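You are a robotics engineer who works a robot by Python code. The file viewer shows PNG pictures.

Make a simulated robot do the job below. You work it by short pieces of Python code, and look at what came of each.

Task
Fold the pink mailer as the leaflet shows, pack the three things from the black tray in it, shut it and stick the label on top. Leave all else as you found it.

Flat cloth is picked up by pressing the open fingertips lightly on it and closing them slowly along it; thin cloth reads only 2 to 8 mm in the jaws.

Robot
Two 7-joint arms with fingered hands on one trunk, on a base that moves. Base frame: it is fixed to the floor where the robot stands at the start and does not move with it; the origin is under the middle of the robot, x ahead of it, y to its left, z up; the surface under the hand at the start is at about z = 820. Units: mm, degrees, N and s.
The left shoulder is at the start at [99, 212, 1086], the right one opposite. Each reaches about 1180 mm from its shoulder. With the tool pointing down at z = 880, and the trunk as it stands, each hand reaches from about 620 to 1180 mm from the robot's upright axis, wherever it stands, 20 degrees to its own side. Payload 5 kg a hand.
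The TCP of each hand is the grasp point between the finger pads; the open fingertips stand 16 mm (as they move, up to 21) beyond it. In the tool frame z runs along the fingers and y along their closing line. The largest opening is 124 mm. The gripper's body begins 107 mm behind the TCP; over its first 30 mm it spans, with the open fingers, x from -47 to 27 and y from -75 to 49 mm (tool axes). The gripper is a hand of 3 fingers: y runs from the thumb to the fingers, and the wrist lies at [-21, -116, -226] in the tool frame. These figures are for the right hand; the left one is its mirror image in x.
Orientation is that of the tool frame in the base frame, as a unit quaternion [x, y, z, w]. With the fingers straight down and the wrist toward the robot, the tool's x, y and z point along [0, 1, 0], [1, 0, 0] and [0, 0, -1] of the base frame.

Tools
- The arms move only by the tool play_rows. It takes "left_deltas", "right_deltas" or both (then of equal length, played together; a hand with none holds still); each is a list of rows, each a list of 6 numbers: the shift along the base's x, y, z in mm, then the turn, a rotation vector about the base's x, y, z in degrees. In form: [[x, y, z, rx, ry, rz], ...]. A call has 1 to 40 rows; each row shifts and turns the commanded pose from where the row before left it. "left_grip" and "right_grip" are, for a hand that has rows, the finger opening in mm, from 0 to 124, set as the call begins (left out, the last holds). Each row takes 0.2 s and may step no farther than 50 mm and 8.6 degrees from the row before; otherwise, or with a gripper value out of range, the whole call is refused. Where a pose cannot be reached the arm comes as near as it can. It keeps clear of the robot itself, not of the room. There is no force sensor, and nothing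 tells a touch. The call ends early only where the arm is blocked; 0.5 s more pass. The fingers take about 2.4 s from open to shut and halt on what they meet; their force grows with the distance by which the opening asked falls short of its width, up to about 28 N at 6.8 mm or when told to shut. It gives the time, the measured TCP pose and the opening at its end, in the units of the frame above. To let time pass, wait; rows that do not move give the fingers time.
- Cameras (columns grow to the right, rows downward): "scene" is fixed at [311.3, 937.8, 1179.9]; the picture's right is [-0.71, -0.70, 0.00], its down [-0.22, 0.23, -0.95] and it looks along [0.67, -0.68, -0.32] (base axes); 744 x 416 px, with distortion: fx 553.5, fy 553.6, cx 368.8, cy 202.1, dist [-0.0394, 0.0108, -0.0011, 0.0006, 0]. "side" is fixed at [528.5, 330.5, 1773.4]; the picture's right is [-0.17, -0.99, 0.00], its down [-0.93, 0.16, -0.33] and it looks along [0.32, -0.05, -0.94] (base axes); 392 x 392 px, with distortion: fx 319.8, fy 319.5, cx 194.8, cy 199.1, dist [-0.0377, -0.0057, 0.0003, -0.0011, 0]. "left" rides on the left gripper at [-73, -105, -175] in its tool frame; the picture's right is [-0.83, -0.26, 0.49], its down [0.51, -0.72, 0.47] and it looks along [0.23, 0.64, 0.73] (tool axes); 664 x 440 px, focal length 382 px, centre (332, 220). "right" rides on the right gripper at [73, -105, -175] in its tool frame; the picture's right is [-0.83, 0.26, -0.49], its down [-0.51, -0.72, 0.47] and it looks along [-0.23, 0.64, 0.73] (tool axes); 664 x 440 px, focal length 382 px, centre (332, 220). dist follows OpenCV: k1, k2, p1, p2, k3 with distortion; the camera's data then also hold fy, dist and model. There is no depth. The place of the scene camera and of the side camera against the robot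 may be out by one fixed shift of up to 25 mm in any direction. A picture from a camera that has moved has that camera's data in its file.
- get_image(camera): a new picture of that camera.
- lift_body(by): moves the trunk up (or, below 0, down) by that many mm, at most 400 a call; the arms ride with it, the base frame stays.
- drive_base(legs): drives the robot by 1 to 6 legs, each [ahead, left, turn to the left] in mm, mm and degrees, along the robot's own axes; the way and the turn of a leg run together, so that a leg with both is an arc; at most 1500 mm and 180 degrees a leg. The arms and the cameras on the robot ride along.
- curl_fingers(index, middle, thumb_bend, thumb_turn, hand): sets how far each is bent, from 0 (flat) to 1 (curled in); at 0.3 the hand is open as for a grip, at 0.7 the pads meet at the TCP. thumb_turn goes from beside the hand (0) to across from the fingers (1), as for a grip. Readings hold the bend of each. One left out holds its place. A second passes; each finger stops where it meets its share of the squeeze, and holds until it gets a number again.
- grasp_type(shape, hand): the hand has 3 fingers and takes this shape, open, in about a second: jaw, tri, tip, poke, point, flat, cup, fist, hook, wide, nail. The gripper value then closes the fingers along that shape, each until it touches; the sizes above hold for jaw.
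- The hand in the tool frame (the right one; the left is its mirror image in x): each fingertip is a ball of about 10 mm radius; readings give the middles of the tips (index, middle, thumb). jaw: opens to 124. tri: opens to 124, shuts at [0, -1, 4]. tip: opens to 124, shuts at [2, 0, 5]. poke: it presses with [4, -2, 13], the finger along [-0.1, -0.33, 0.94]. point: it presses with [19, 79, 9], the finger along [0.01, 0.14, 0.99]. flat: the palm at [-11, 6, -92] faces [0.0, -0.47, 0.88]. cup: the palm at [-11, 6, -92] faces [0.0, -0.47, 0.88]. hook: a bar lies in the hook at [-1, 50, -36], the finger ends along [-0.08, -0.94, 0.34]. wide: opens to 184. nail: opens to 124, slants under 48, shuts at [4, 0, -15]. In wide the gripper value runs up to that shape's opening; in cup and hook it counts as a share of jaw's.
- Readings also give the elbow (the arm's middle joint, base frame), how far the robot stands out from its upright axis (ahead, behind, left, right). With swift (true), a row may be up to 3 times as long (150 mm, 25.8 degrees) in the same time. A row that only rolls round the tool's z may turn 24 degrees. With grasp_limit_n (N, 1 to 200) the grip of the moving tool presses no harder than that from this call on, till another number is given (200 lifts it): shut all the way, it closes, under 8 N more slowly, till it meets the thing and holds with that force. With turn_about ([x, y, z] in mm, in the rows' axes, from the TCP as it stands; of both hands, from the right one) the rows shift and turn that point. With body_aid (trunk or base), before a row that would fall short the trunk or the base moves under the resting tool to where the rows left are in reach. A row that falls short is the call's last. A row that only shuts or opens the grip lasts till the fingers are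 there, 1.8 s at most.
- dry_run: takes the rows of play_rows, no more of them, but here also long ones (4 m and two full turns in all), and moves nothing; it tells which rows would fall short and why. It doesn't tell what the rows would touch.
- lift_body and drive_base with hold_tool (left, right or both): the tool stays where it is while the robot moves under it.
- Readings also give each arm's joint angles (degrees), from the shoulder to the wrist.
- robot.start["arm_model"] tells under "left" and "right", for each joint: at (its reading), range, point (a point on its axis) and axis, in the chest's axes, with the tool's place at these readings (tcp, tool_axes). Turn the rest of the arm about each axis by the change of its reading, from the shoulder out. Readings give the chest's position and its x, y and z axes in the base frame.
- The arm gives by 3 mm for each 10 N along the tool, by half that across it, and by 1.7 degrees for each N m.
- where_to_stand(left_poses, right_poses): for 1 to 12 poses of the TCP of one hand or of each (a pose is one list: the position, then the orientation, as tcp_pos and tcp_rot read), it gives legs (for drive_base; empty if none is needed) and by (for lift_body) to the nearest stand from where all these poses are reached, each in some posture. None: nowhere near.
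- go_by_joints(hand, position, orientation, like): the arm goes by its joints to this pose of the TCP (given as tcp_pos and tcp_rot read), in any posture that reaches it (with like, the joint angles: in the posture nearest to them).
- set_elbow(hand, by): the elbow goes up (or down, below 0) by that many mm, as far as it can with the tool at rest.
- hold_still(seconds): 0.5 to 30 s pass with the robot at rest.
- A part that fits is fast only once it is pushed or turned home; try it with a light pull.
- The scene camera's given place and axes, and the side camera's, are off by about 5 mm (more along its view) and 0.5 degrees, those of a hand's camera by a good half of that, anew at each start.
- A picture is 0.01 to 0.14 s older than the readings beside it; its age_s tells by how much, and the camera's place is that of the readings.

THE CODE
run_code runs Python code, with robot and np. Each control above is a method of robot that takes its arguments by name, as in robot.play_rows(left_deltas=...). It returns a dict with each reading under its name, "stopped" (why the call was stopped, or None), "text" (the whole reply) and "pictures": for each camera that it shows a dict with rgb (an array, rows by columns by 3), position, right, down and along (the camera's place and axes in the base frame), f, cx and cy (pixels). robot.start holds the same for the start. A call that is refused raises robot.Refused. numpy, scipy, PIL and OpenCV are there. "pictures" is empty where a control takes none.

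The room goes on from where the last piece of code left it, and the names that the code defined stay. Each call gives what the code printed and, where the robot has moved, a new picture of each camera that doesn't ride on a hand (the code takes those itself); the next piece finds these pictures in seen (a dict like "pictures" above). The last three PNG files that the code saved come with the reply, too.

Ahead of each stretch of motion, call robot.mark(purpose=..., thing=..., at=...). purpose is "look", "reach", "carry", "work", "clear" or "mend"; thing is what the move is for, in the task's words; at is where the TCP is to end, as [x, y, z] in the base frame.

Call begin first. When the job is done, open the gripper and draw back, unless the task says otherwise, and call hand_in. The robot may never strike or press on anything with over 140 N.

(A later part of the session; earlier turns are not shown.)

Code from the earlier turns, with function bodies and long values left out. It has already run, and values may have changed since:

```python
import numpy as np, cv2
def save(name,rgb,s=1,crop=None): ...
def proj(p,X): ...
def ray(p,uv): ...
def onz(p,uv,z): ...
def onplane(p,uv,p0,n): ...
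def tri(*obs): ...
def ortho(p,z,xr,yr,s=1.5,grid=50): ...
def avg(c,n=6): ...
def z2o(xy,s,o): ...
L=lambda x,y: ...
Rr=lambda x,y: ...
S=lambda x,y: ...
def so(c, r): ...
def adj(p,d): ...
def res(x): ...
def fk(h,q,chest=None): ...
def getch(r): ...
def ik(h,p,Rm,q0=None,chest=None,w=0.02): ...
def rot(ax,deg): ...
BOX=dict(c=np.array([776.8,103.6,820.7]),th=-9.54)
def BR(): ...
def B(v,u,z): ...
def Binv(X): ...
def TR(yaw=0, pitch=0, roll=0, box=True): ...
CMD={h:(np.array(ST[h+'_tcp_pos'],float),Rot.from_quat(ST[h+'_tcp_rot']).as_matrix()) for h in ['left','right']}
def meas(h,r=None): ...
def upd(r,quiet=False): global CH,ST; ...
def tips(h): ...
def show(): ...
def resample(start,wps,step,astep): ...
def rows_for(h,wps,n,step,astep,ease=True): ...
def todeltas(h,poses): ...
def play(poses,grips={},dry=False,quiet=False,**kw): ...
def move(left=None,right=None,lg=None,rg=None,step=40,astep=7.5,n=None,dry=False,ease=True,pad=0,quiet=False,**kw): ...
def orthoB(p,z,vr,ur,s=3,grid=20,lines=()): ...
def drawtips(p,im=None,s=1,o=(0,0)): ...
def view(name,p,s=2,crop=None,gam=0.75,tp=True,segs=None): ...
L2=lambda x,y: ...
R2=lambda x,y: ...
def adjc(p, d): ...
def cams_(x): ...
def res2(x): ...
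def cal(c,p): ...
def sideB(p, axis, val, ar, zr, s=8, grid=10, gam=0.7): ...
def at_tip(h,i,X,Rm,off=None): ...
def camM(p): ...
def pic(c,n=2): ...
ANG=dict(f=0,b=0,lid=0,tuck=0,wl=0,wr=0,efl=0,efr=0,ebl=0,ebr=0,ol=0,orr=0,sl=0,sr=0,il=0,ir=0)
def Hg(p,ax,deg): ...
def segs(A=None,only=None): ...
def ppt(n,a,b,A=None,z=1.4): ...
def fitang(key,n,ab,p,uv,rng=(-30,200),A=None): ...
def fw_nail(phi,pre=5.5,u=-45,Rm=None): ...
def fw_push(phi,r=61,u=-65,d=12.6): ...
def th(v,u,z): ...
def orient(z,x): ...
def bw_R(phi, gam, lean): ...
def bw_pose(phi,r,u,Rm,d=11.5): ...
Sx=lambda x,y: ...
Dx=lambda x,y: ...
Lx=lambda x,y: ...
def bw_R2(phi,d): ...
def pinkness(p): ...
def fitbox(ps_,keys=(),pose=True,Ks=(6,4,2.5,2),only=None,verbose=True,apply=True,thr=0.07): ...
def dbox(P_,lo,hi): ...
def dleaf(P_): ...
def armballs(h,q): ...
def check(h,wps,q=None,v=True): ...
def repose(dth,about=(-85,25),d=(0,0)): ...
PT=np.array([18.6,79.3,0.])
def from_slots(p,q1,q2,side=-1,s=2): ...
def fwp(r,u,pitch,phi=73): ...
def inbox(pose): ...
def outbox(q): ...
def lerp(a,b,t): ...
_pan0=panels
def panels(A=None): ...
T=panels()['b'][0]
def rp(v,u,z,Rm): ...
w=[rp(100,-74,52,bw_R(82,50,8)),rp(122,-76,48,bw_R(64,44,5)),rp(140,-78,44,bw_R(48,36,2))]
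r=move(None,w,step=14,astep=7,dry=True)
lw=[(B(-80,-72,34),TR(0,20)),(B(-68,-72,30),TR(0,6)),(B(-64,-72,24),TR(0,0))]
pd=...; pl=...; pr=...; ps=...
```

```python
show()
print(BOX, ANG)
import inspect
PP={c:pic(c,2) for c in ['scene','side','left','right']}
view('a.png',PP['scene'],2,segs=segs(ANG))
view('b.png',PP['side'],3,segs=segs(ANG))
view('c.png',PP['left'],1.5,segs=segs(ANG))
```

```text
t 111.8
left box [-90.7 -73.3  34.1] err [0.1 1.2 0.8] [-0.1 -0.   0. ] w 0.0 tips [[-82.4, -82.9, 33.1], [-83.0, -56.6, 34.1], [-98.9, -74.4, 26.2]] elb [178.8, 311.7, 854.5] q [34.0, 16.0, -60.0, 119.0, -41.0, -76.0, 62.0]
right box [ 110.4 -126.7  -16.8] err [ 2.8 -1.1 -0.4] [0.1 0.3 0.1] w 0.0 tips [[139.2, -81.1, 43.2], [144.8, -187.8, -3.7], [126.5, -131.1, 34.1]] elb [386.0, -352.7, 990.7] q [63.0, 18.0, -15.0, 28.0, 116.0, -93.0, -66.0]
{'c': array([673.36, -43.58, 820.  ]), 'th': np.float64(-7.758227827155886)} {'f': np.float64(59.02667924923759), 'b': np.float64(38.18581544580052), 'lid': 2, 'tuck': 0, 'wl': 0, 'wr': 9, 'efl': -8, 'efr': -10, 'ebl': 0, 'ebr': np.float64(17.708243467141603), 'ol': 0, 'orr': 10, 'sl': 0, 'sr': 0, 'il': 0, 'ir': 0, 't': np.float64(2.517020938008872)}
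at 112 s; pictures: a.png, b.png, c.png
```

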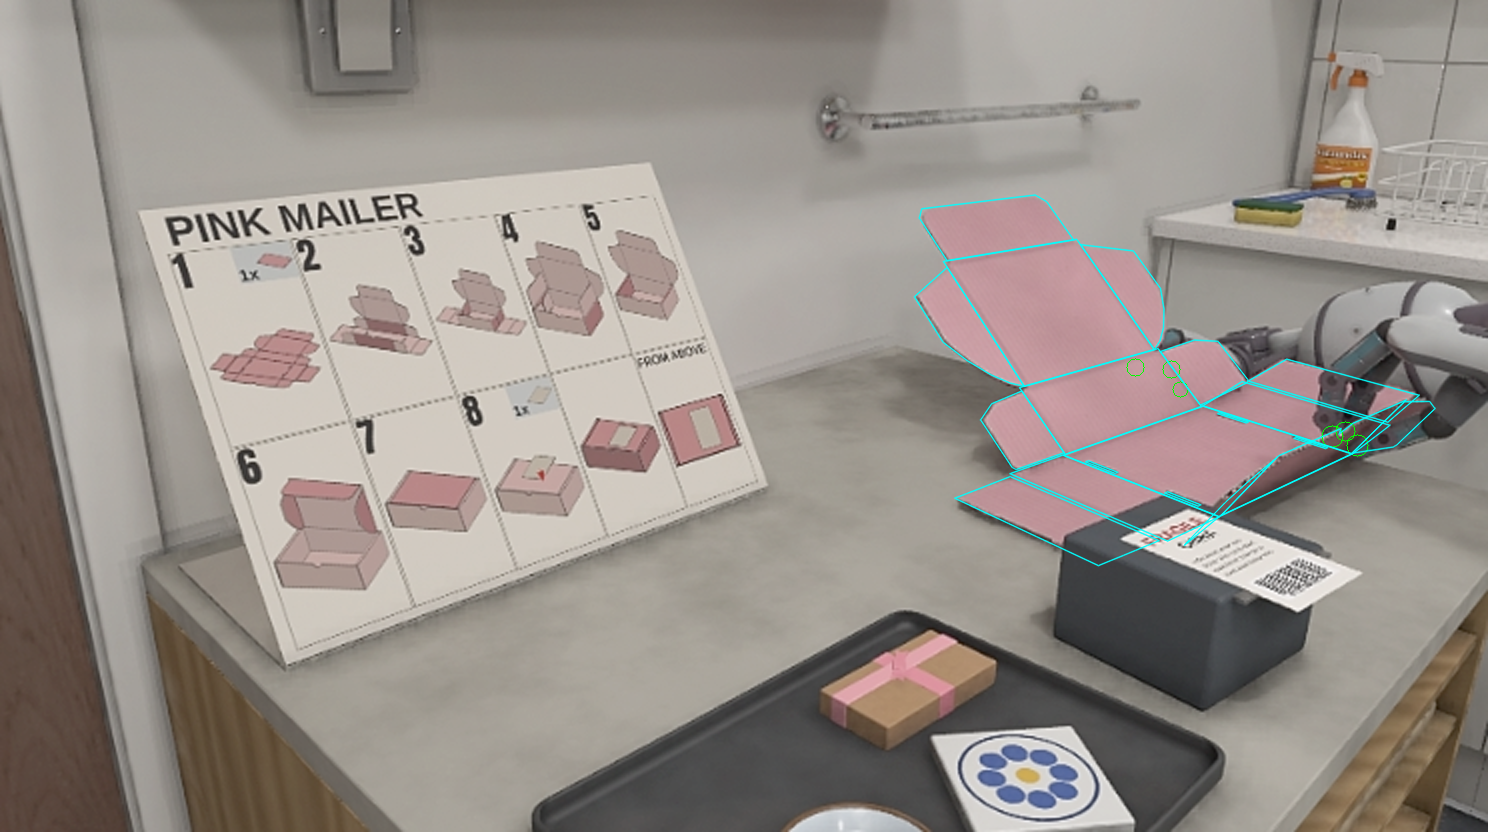

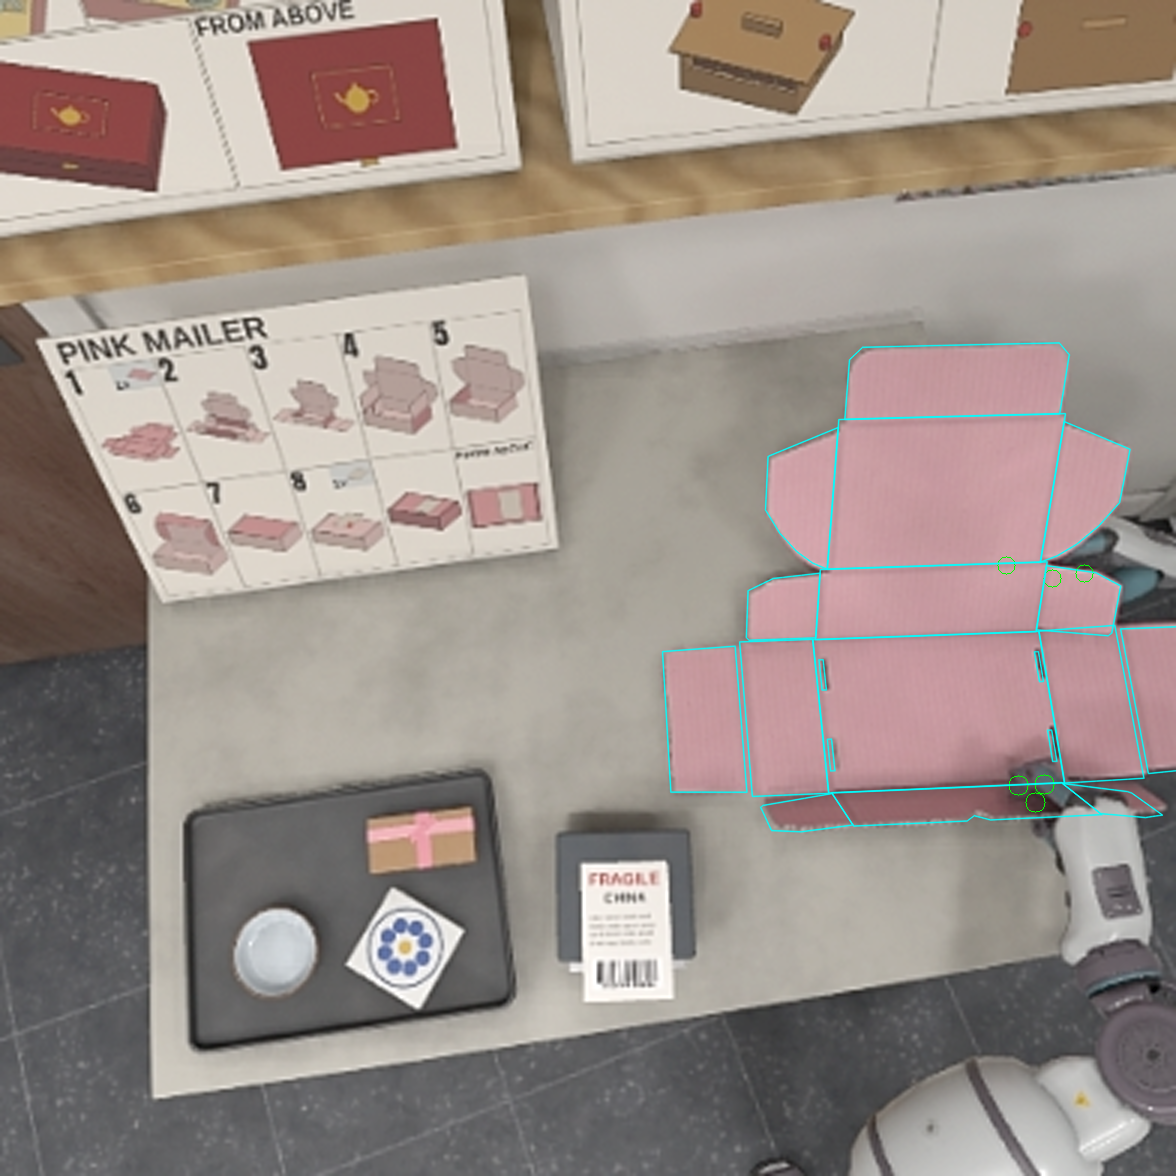

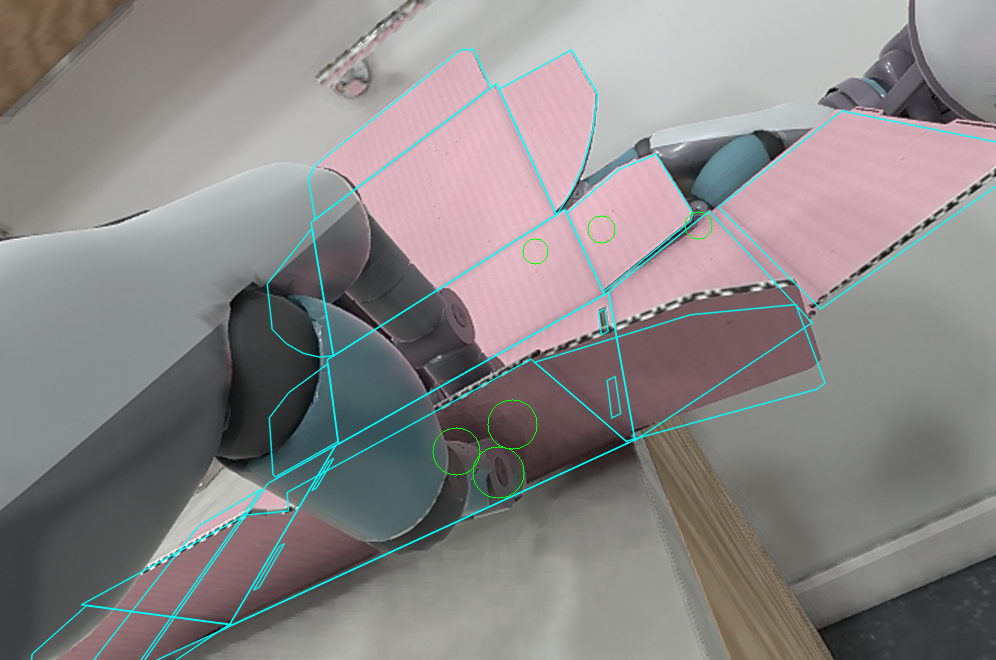

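```python
for a in [(0,0,0),(0,20,0),(10,0,0),(0,0,10)]:
    print(a, np.round(BR().T@TR(*a),2).tolist())
for ph in [48,90,112]:
    Rm=bw_R(ph,50,5); print(ph,np.round(BR().T@Rm,2).tolist(), np.round(Binv(bw_pose(ph,60,-72,Rm)[0]),1))
print(np.round(Binv(CMD['right'][0]),1), np.round(BR().T@CMD['right'][1],2))
wl=[(B(-80,-72,34),TR(0,20)),(B(-68,-72,30),TR(0,6)),(B(-64,-72,24),TR(0,0)),(B(-64,-72,14),TR(0,0))]
print(move(left=wl,lg=36,dry=True))
```

```text
(0, 0, 0) [[0.0, 1.0, 0.0], [1.0, 0.0, 0.0], [0.0, 0.0, -1.0]]
(0, 20, 0) [[-0.0, 0.94, 0.34], [1.0, 0.0, 0.0], [0.0, 0.34, -0.94]]
(10, 0, 0) [[-0.17, 0.98, 0.0], [0.98, 0.17, 0.0], [0.0, 0.0, -1.0]]
(0, 0, 10) [[-0.0, 1.0, 0.0], [0.98, 0.0, 0.17], [0.17, 0.0, -0.98]]
48 [[-0.7, 0.43, -0.58], [-0.06, 0.77, 0.64], [0.72, 0.48, -0.51]] [ 105.5 -131.7  -13.1]
90 [[-1.0, 0.0, -0.09], [-0.06, 0.77, 0.64], [0.07, 0.64, -0.76]] [ 108.  -131.7    9. ]
112 [[-0.95, -0.24, 0.21], [-0.06, 0.77, 0.64], [-0.31, 0.6, -0.74]] [ 102.9 -131.7   19.7]
[ 107.6 -125.6  -16.4] [[-0.73  0.54 -0.42]
 [-0.03  0.59  0.81]
 [ 0.68  0.6  -0.41]]
every row is in reach
left fingertips at the last pose, as now bent (base frame): [[604.0, -117.0, 829.0], [610.0, -91.0, 829.0], [589.0, -105.0, 831.0]]
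{'stopped': None, 'text': 'every row is in reach\nleft fingertips at the last pose, as now bent (base frame): [[604.0, -117.0, 829.0], [610.0, -91.0, 829.0], [589.0, -105.0, 831.0]]', 'every row is in reach': '', 'left fingertips at the last pose, as now bent (base frame)': [[604.0, -117.0, 829.0], [610.0, -91.0, 829.0], [589.0, -105.0, 831.0]], 'pictures': {}}
at 112 s; pictures: scene, side
```

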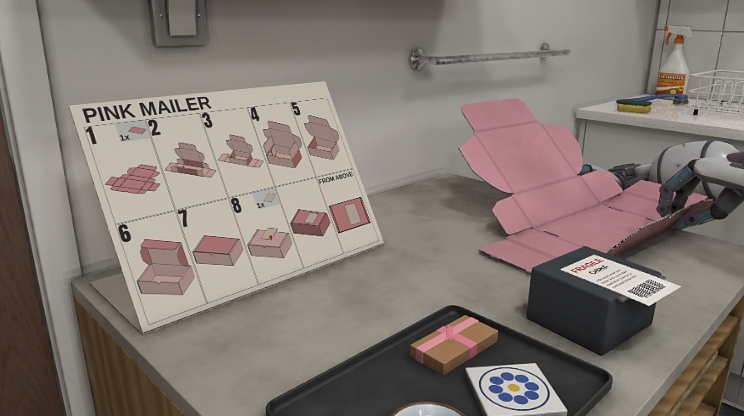

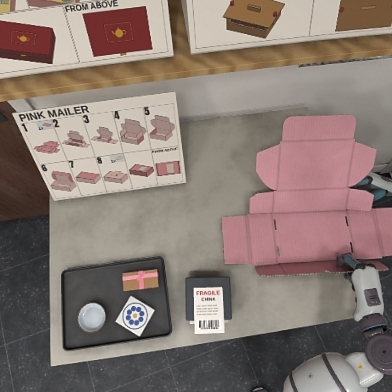

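```python
robot.mark(purpose='work',thing='pink mailer: hold the floor down',at=B(-64,-72,14).tolist())
r=move(left=[(B(-80,-72,34),TR(0,20)),(B(-68,-72,30),TR(0,6)),(B(-64,-72,24),TR(0,0)),(B(-64,-72,15),TR(0,0))],lg=36,n=8,grasp_limit_n=200)
PP={c:pic(c,2) for c in ['scene','side','left']}
fitbox([PP['scene'],PP['side']],keys=['b','t','f'],only=['base','b','lid','tuck','wl','ebl','ol','il','f','efl'])
view('a.png',PP['scene'],3,crop=(420,60,744,320),segs=segs(ANG))
view('c.png',PP['left'],1.5,segs=segs(ANG))
```

```text
t 113.8
left box [-63.8 -72.2  18. ] err [ 0.2 -0.2  3. ] [-0.2 -0.6 -0.3] w 38.4 tips [[-36.6, -81.1, 13.9], [-37.0, -56.2, 14.4], [-92.6, -72.0, 14.7]] elb [262.4, 270.2, 884.6] q [44.0, 10.0, -49.0, 112.0, -0.0, -92.0, 43.0]
right box [ 108.4 -125.6  -16.5] err [ 0.7 -0.  -0.1] [0.1 0.3 0.2] w 0.0 tips [[137.0, -80.0, 43.4], [142.9, -186.6, -3.3], [125.5, -130.3, 33.5]] elb [382.7, -354.9, 994.6] q [63.0, 18.0, -15.0, 28.0, 116.0, -93.0, -67.0]
fit d [-1.97  2.45 -1.63] {'b': 38.9, 't': 1.2, 'f': 76.8} n 363 med 0.51
at 114 s; pictures: scene, side, a.png, c.png
```

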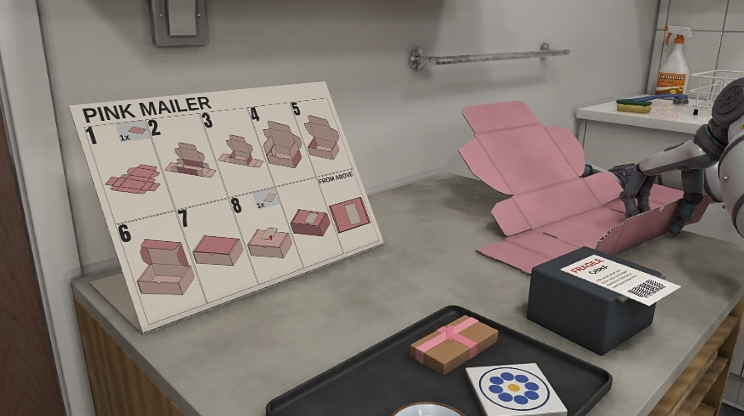

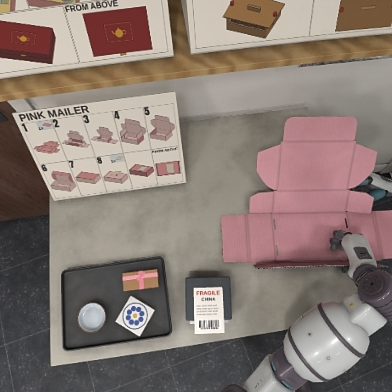

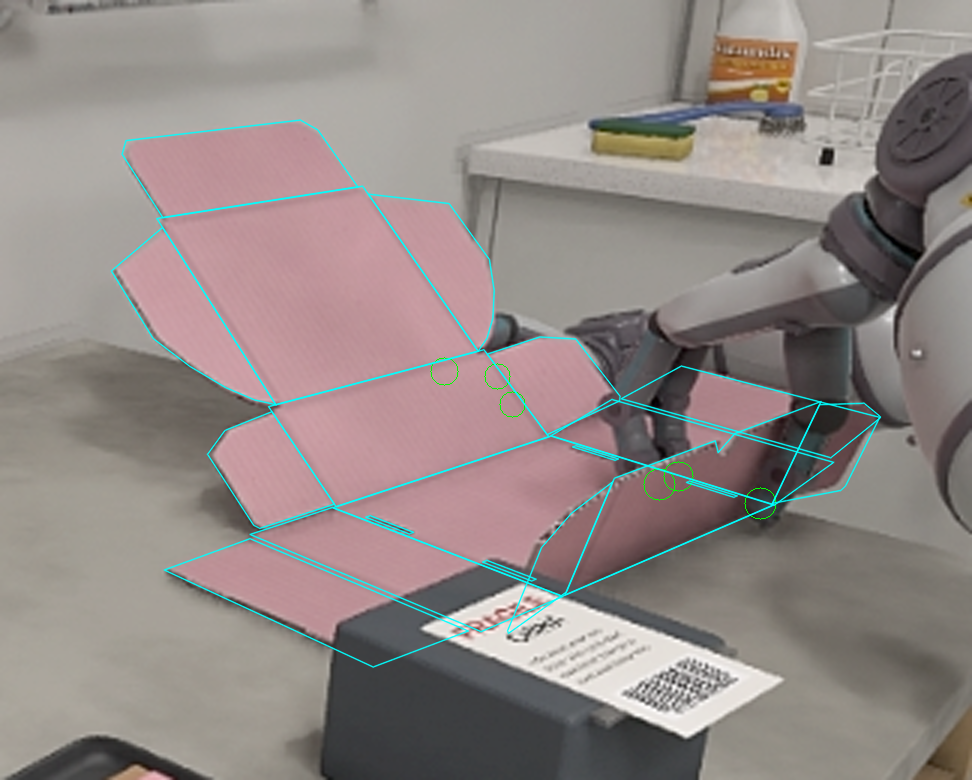

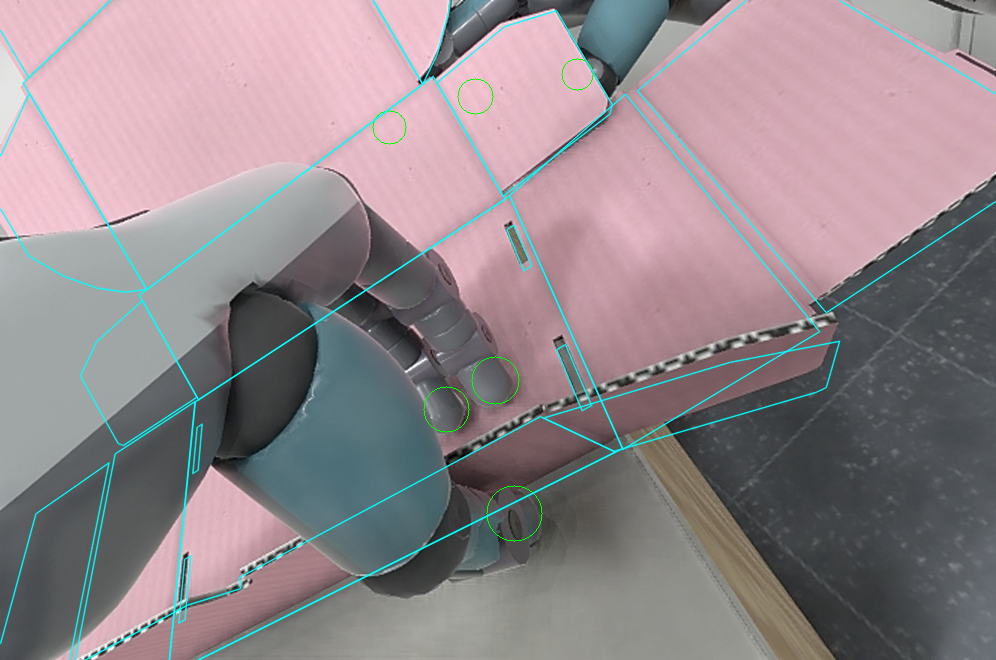

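```python
wr=[bw_pose(ph,r_,-72,bw_R(*o)) for ph,r_,o in [(55,63,(58,42,3)),(70,62,(70,48,4)),(85,61,(85,50,5)),(100,60,(100,52,6)),(115,59,(108,54,10)),(128,58,(112,55,14)),(138,58,(112,55,18))]]
q=check('right',wr)
print(move(right=wr,dry=True,n=14)['text'])
```

```text
[ 108. -124.  -14.] [ 59.  20. -16.  39. 113. -91. -70.] err 0.0 elb [ 362. -369.  978.] {}
[ 109. -130.   -2.] [ 58.  23. -18.  47. 110. -90. -74.] err 0.0 elb [ 352. -387.  978.] {}
[ 109. -132.    7.] [ 55.  25. -17.  57. 107. -86. -82.] err 0.0 elb [ 328. -403.  966.] {}
[ 106. -133.   16.] [ 51.  27. -15.  67. 104. -82. -90.] err 0.0 elb [ 300. -418.  953.] {}
[  96. -134.   18.] [ 49.  28. -16.  71. 102. -81. -92.] err 0.0 elb [ 289. -427.  951.] {}
[  87. -134.   15.] [ 49.  28. -16.  73. 102. -82. -92.] err 0.0 elb [ 286. -431.  952.] {}
[  78. -134.    9.] [ 50.  28. -18.  71. 102. -85. -91.] err 0.0 elb [ 293. -429.  955.] {}
every row is in reach
right fingertips at the last pose, as now bent (base frame): [[703.0, -121.0, 868.0], [736.0, -231.0, 884.0], [700.0, -173.0, 872.0]]
every row is in reach
right fingertips at the last pose, as now bent (base frame): [[703.0, -121.0, 868.0], [736.0, -231.0, 884.0], [700.0, -173.0, 872.0]]
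at 114 s; pictures: scene, side
```

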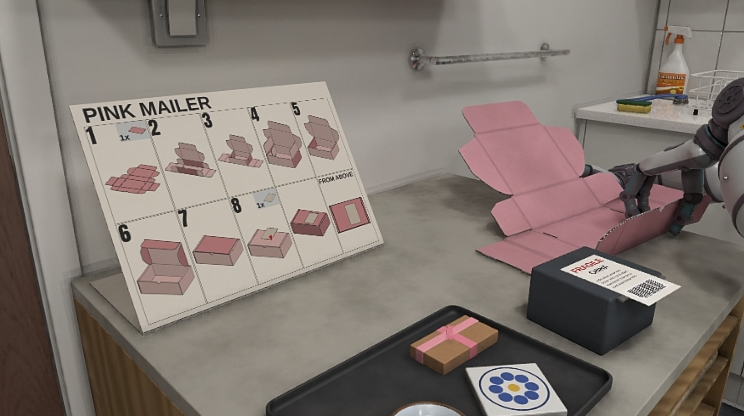

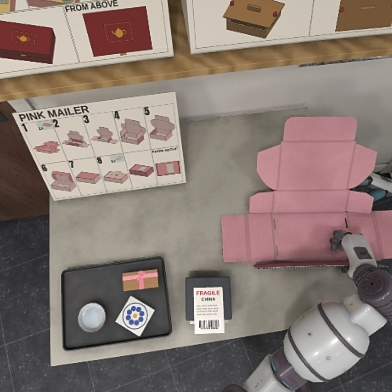

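```python
robot.mark(purpose='work',thing='pink mailer: fold the back wall',at=wr[-1][0].tolist())
r=move(right=wr[:5],n=11)
PP={c:pic(c,2) for c in ['scene','side','left']}
ANG['b']=110; ANG['t']=2
view('a.png',PP['scene'],3,crop=(420,0,744,320),segs=segs(ANG))
view('c.png',PP['left'],1.5,segs=segs(ANG))
```

```text
t 116.5
left box [-60.  -75.7  17.9] err [-0.4  0.2  2.9] [-0.4 -0.6 -0.3] w 33.3 tips [[-37.0, -83.0, 14.7], [-34.4, -58.5, 14.1], [-88.0, -75.9, 13.8]] elb [265.7, 270.5, 879.5] q [44.0, 10.0, -49.0, 112.0, -0.0, -92.0, 43.0]
right box [  98.6 -134.4   18.8] err [ 2.5 -0.1  0.4] [-0.  -0.  -0.5] w 119.0 tips [[66.4, -73.9, 59.8], [108.0, -180.8, 72.1], [66.6, -125.6, 61.9]] elb [289.7, -432.5, 953.8] q [50.0, 29.0, -17.0, 71.0, 104.0, -80.0, -92.0]
at 116 s; pictures: scene, side, a.png, c.png
```

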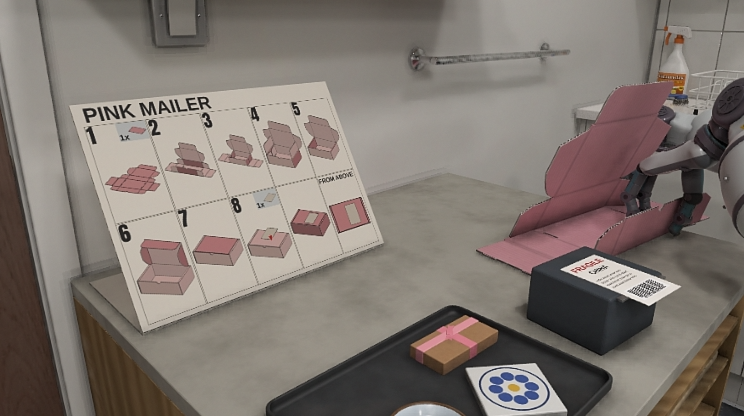

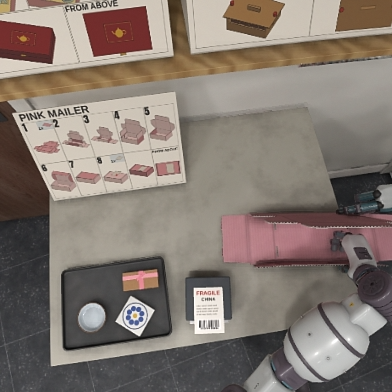

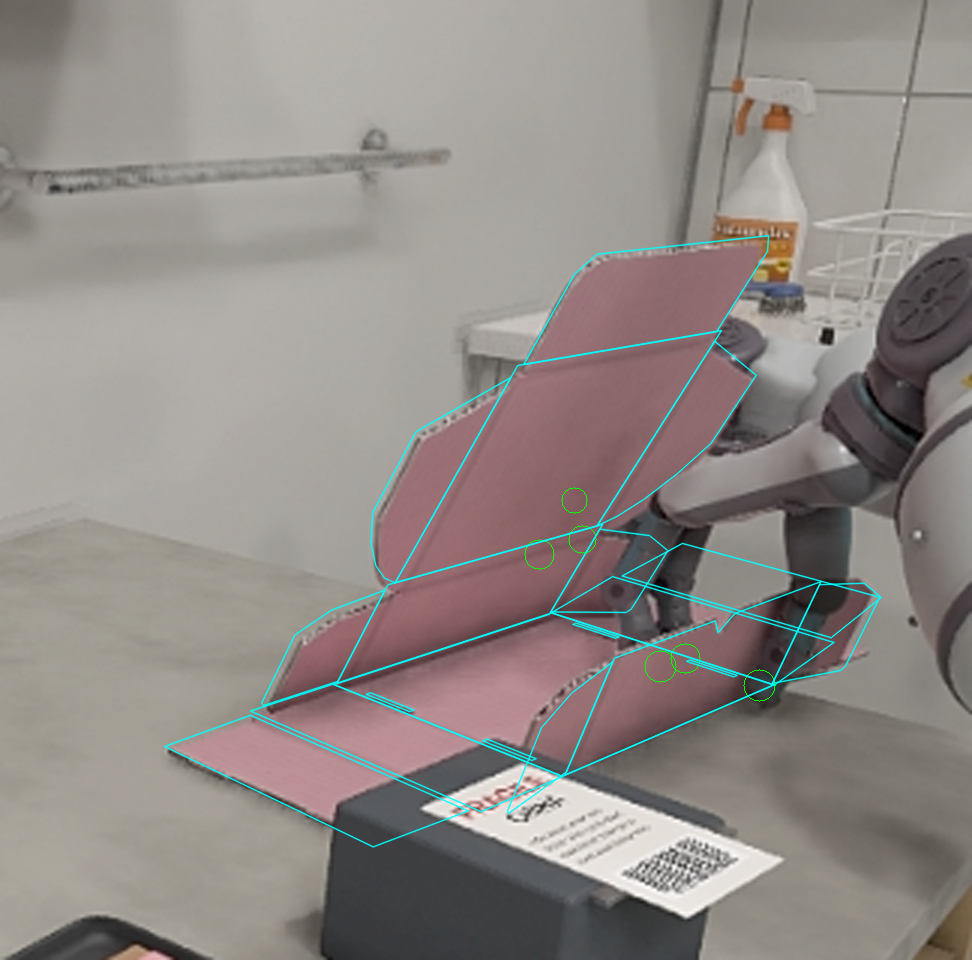

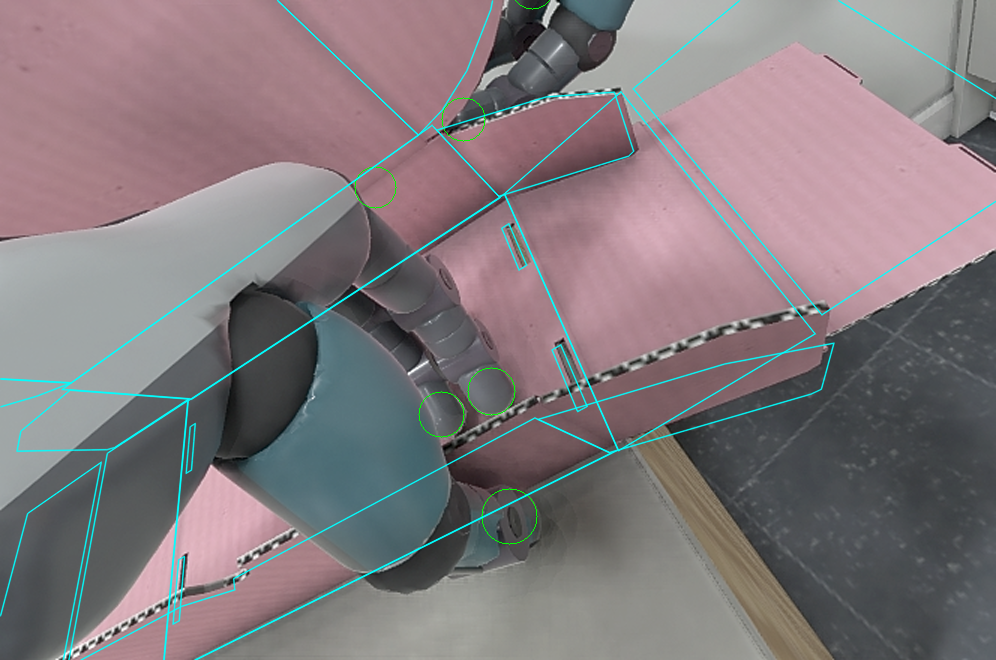

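```python
r=move(right=wr[5:],n=5)
PP={c:pic(c,2) for c in ['scene','side','left']}
ANG['b']=130; ANG['lid']=-12; ANG['orr']=-10
fitbox([PP['scene'],PP['side']],keys=['b','t','lid'],only=['base','b','lid','tuck','wl','ebl','ol','il'])
view('a.png',PP['scene'],3,crop=(420,0,744,320),segs=segs(ANG))
view('c.png',PP['left'],1.5,segs=segs(ANG))
```

```text
t 118.0
left box [-59.2 -76.7  18.4] err [ 0.4 -0.9  3.4] [-0.5 -0.7 -0.3] w 33.3 tips [[-36.2, -84.1, 15.2], [-34.8, -60.4, 14.8], [-87.2, -77.0, 14.2]] elb [263.4, 270.7, 878.6] q [44.0, 10.0, -49.0, 112.0, -1.0, -92.0, 44.0]
right box [  82.2 -135.     9.7] err [ 4.4 -1.3  1.1] [ 0.5  0.5 -1.1] w 119.0 tips [[51.6, -73.4, 49.7], [97.2, -178.8, 63.9], [52.1, -126.5, 54.2]] elb [293.7, -435.0, 957.4] q [50.0, 29.0, -19.0, 70.0, 104.0, -83.0, -90.0]
fit d [ 0.02 -0.98  0.41] {'b': 130.8, 't': 0.9, 'lid': -7.7} n 280 med 0.45
at 118 s; pictures: scene, side, a.png, c.png
```

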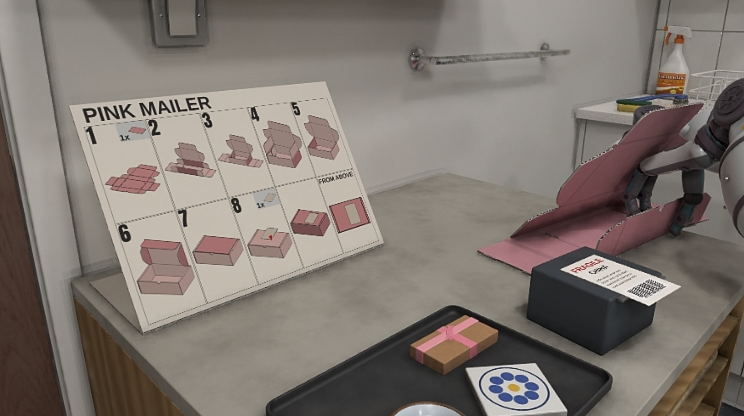

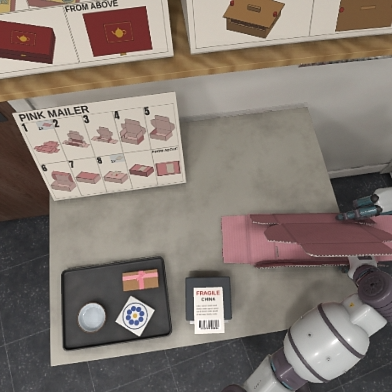

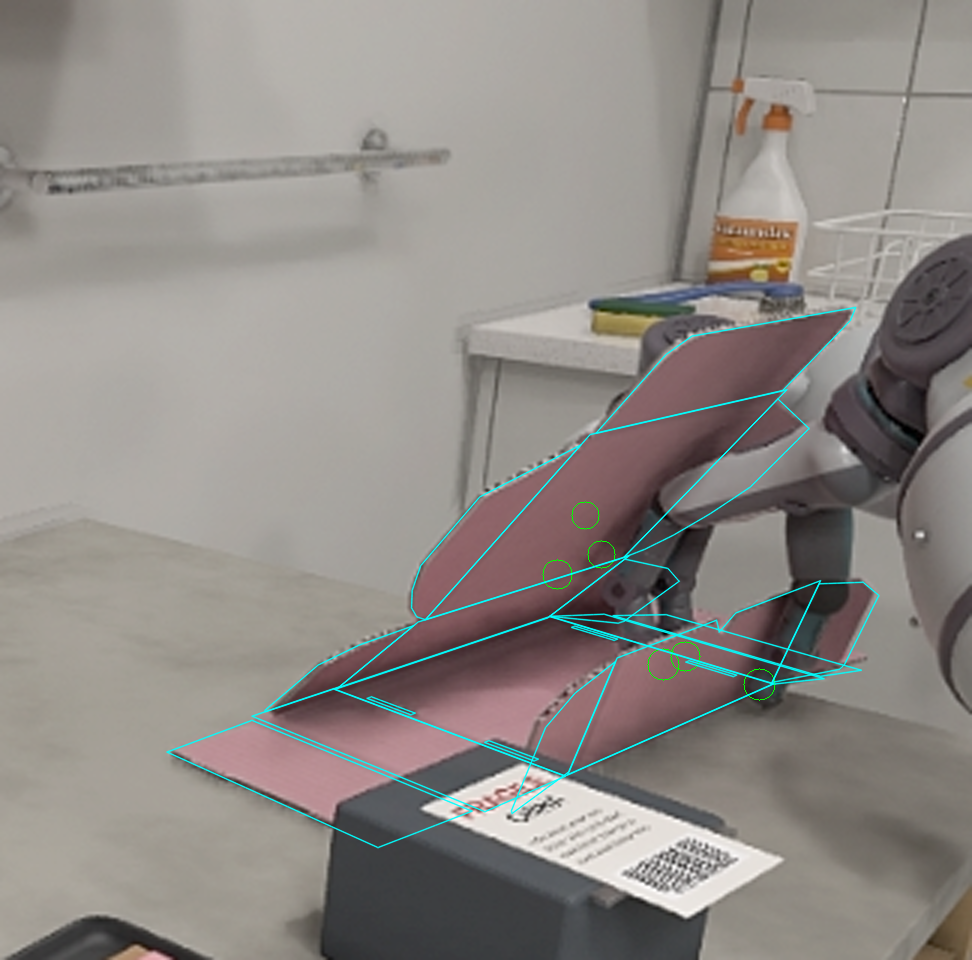

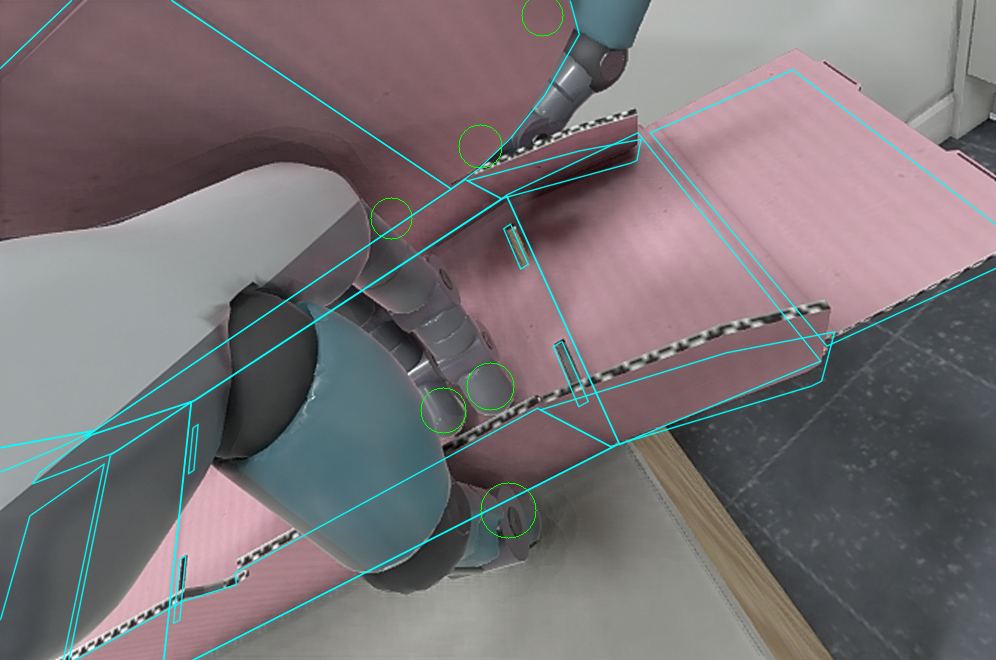

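```python
r=move(right=[bw_pose(143,60,-72,bw_R(112,55,18)),bw_pose(147,60,-72,bw_R(112,55,18))],n=3,pad=3)
def bwang():
    t=Binv(tips('right')[0]); return np.degrees(np.arctan2(t[2]-1.2,t[0]-78)+np.arcsin(11.5/np.hypot(t[2]-1.2,t[0]-78)))
print(bwang())
PP={c:pic(c,2) for c in ['scene','side','left']}
ANG['b']=136; ANG['lid']=-14
fitbox([PP['scene'],PP['side']],keys=['b','t','lid'],only=['base','b','lid','tuck','wl','ebl','ol','il'])
view('a.png',PP['scene'],3,crop=(420,0,744,320),segs=segs(ANG))
view('c.png',PP['left'],1.5,segs=segs(ANG))
```

```text
t 119.7
left box [-62.6 -74.3  17.6] err [-2.3  0.2  2.6] [-0.5 -0.8 -0.3] w 33.6 tips [[-40.1, -82.1, 14.4], [-38.1, -58.1, 14.0], [-92.5, -75.1, 13.3]] elb [262.0, 271.4, 880.9] q [44.0, 10.0, -49.0, 113.0, -1.0, -92.0, 44.0]
right box [  76.7 -133.5    8.3] err [7.5 0.1 4.7] [ 0.8  1.1 -1.6] w 0.0 tips [[44.8, -71.6, 50.4], [91.8, -177.7, 62.2], [47.9, -123.7, 53.6]] elb [289.3, -433.3, 956.3] q [50.0, 29.0, -19.0, 71.0, 104.0, -83.0, -90.0]
135.19911749705588
fit d [-3.51 -0.    0.08] {'b': 133.7, 't': 0.9, 'lid': -14.4} n 286 med 0.46
at 120 s; pictures: scene, side, a.png, c.png
```

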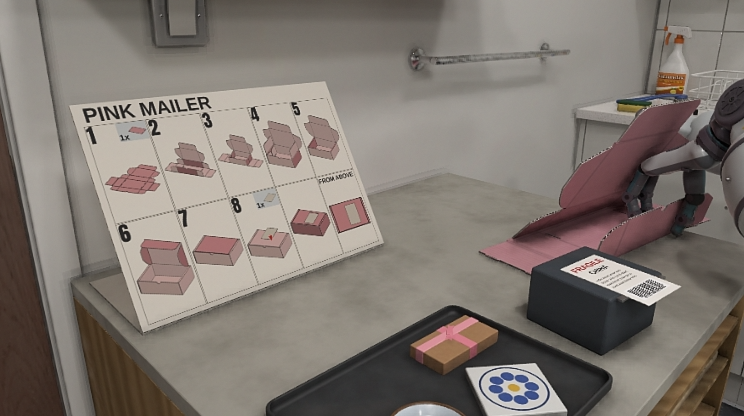

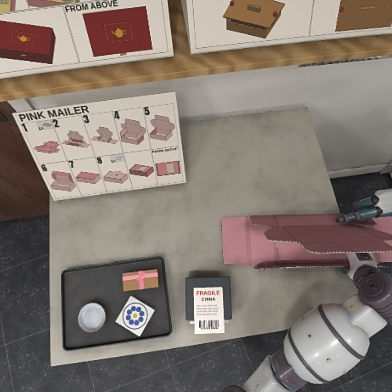

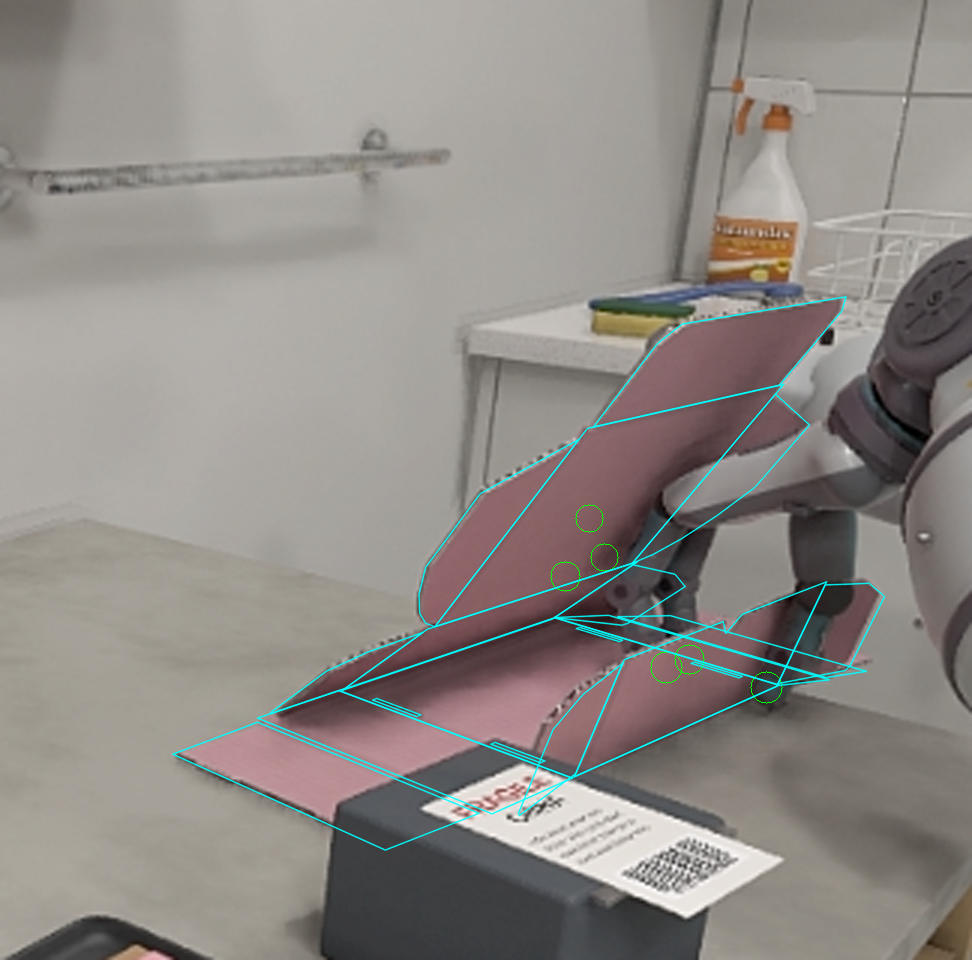

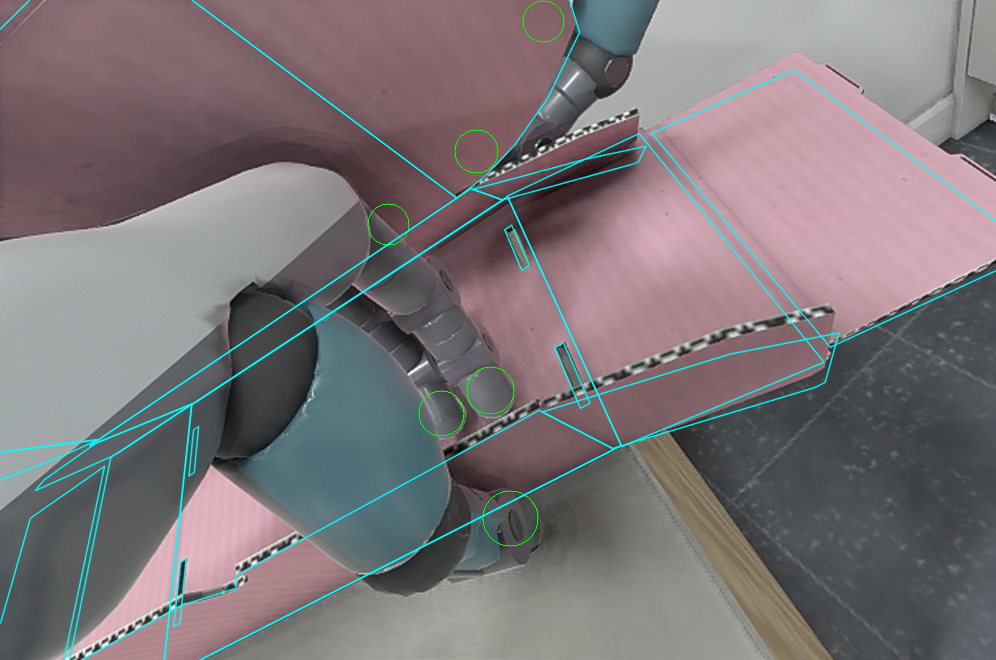

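```python
upd(robot.hold_still(seconds=3),True)
robot.mark(purpose='clear',thing='pink mailer: let the back wall spring back',at=bw_pose(55,58,-85,bw_R(75,48,4))[0].tolist())
wr=[bw_pose(ph,r_,u_,bw_R(*o)) for ph,r_,u_,o in [(130,58,-72,(110,55,15)),(112,58,-72,(104,53,9)),(92,58,-72,(92,50,5)),(72,58,-75,(80,48,4)),(54,58,-85,(72,46,4))]]
r=move(right=wr,n=11)
print(bwang())
PP={c:pic(c,2) for c in ['scene','side','left']}
ANG['b']=65; ANG['lid']=-5; ANG['orr']=2; ANG['f']=82
view('a.png',PP['scene'],3,crop=(420,0,744,320),segs=segs(ANG))
view('c.png',PP['left'],1.5,segs=segs(ANG))
```

```text
t 125.4
left box [-57.4 -74.7  18.8] err [-0.5 -0.8  3.8] [-0.3 -0.5 -0.4] w 33.6 tips [[-34.4, -82.2, 14.5], [-32.3, -58.2, 14.6], [-87.4, -75.4, 14.6]] elb [262.8, 266.7, 880.0] q [44.0, 10.0, -49.0, 112.0, -0.0, -92.0, 43.0]
right box [ 123.4 -142.2  -17.6] err [ 1.7 -1.1  0. ] [ 0.  -0.1 -0. ] w 0.0 tips [[123.1, -86.8, 39.9], [154.2, -196.4, 17.0], [120.4, -139.5, 37.1]] elb [372.2, -379.8, 992.0] q [61.0, 22.0, -18.0, 38.0, 110.0, -92.0, -82.0]
51.81183446356462
at 125 s; pictures: scene, side, a.png, c.png
```

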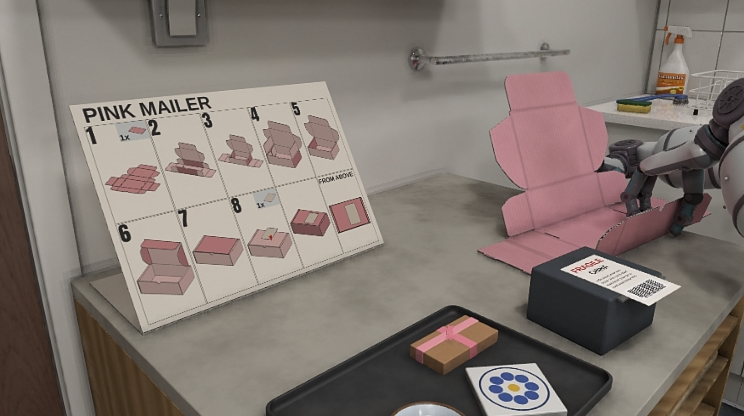

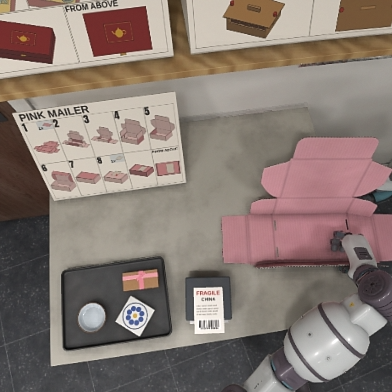

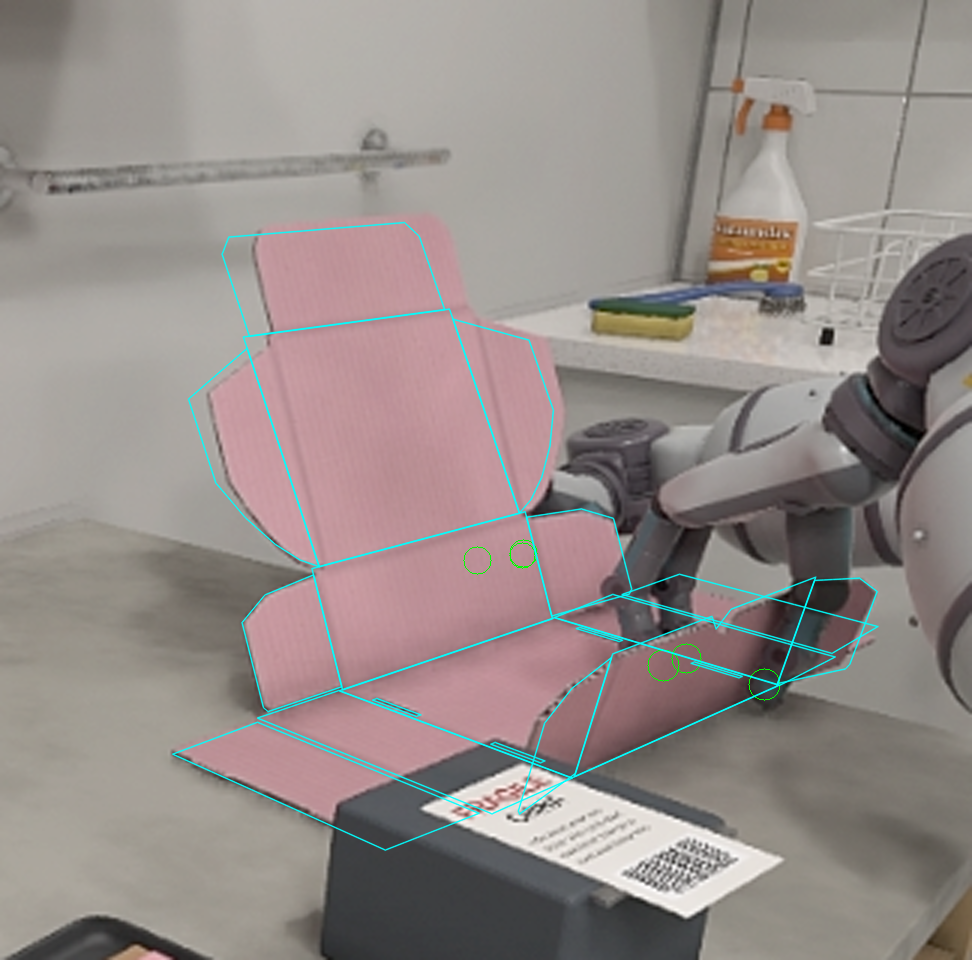

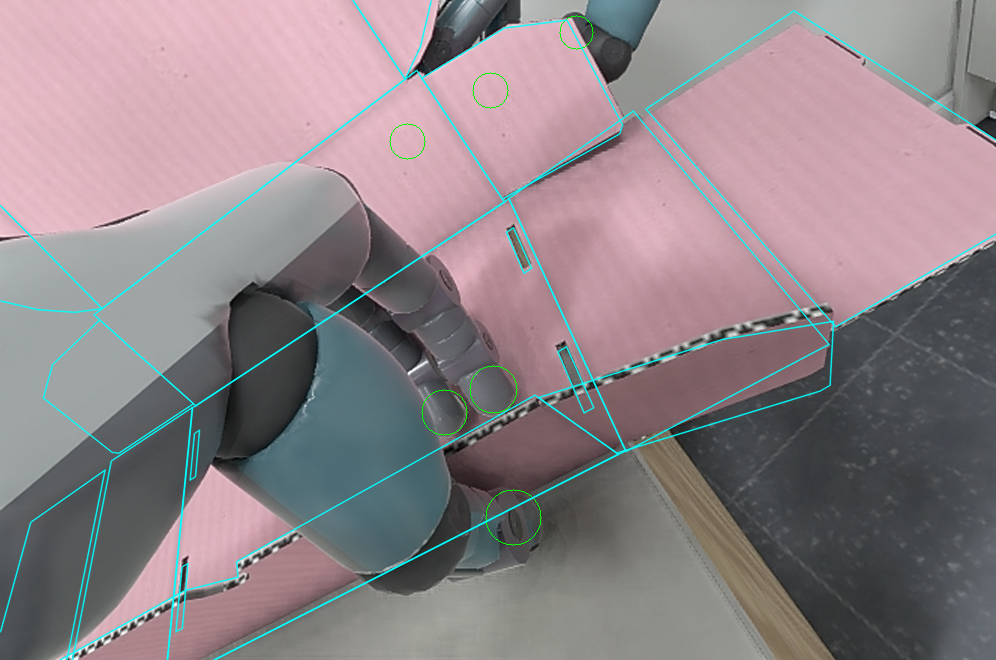

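```python
ANG['lid']=1; ANG['orr']=-1
PP['right']=pic('right',2)
fitbox([PP['scene'],PP['side']],keys=['b','t','lid','f'],only=['base','b','lid','tuck','wl','ebl','ol','il','f'])
fitbox([PP['scene'],PP['side'],PP['left']],keys=['orr','ir','wr'],pose=False,only=['or','ir','wr'])
print(ANG,BOX)
view('a.png',PP['right'],1.5,segs=segs(ANG))
view('b.png',PP['side'],5,crop=(200,110,392,310),segs=segs(ANG))
view('c.png',PP['left'],1.5,segs=segs(ANG))
for n,(T,P_) in panels(ANG).items():
    if n in('ebr','efr','ir','wr'): print(n,P_.round(0).tolist())
```

```text
fit d [-1.72  0.72 -1.04] {'b': 64.6, 't': 0.7, 'lid': 1.5, 'f': 80.5} n 413 med 0.76
fit d [ 0. -0. -0.] {'orr': 3.4, 'ir': -5.9, 'wr': 7.4} n 96 med 1.02
{'f': np.float64(80.50980016047792), 'b': np.float64(64.60776289432994), 'lid': np.float64(1.511593456779336), 'tuck': 0, 'wl': 0, 'wr': np.float64(7.419547665094702), 'efl': -8, 'efr': -10, 'ebl': 0, 'ebr': np.float64(17.708243467141603), 'ol': 0, 'orr': np.float64(3.3851277868954845), 'sl': 0, 'sr': 0, 'il': 0, 'ir': np.float64(-5.886160542824768), 't': np.float64(0.7354289353790828)} {'c': array([666.17, -41.4 , 820.  ]), 'th': np.float64(-9.94259868781021)}
wr [[110.0, -109.0, 73.0], [111.0, -124.0, 80.0], [114.0, -141.0, 93.0], [120.0, -159.0, 113.0], [128.0, -174.0, 136.0], [149.0, -174.0, 185.0], [167.0, -109.0, 206.0]]
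efr [[-78.0, -116.0, 3.0], [-90.0, -184.0, 1.0], [-91.0, -187.0, 4.0], [-100.0, -187.0, 55.0], [-97.0, -162.0, 68.0], [-90.0, -116.0, 73.0]]
ebr [[79.0, -116.0, 5.0], [60.0, -182.0, 14.0], [60.0, -185.0, 17.0], [82.0, -185.0, 64.0], [94.0, -161.0, 72.0], [108.0, -116.0, 70.0]]
ir [[-74.0, -200.0, 6.0], [-71.0, -274.0, 3.0], [71.0, -274.0, 5.0], [74.0, -200.0, 8.0]]
at 125 s; pictures: a.png, b.png, c.png
```

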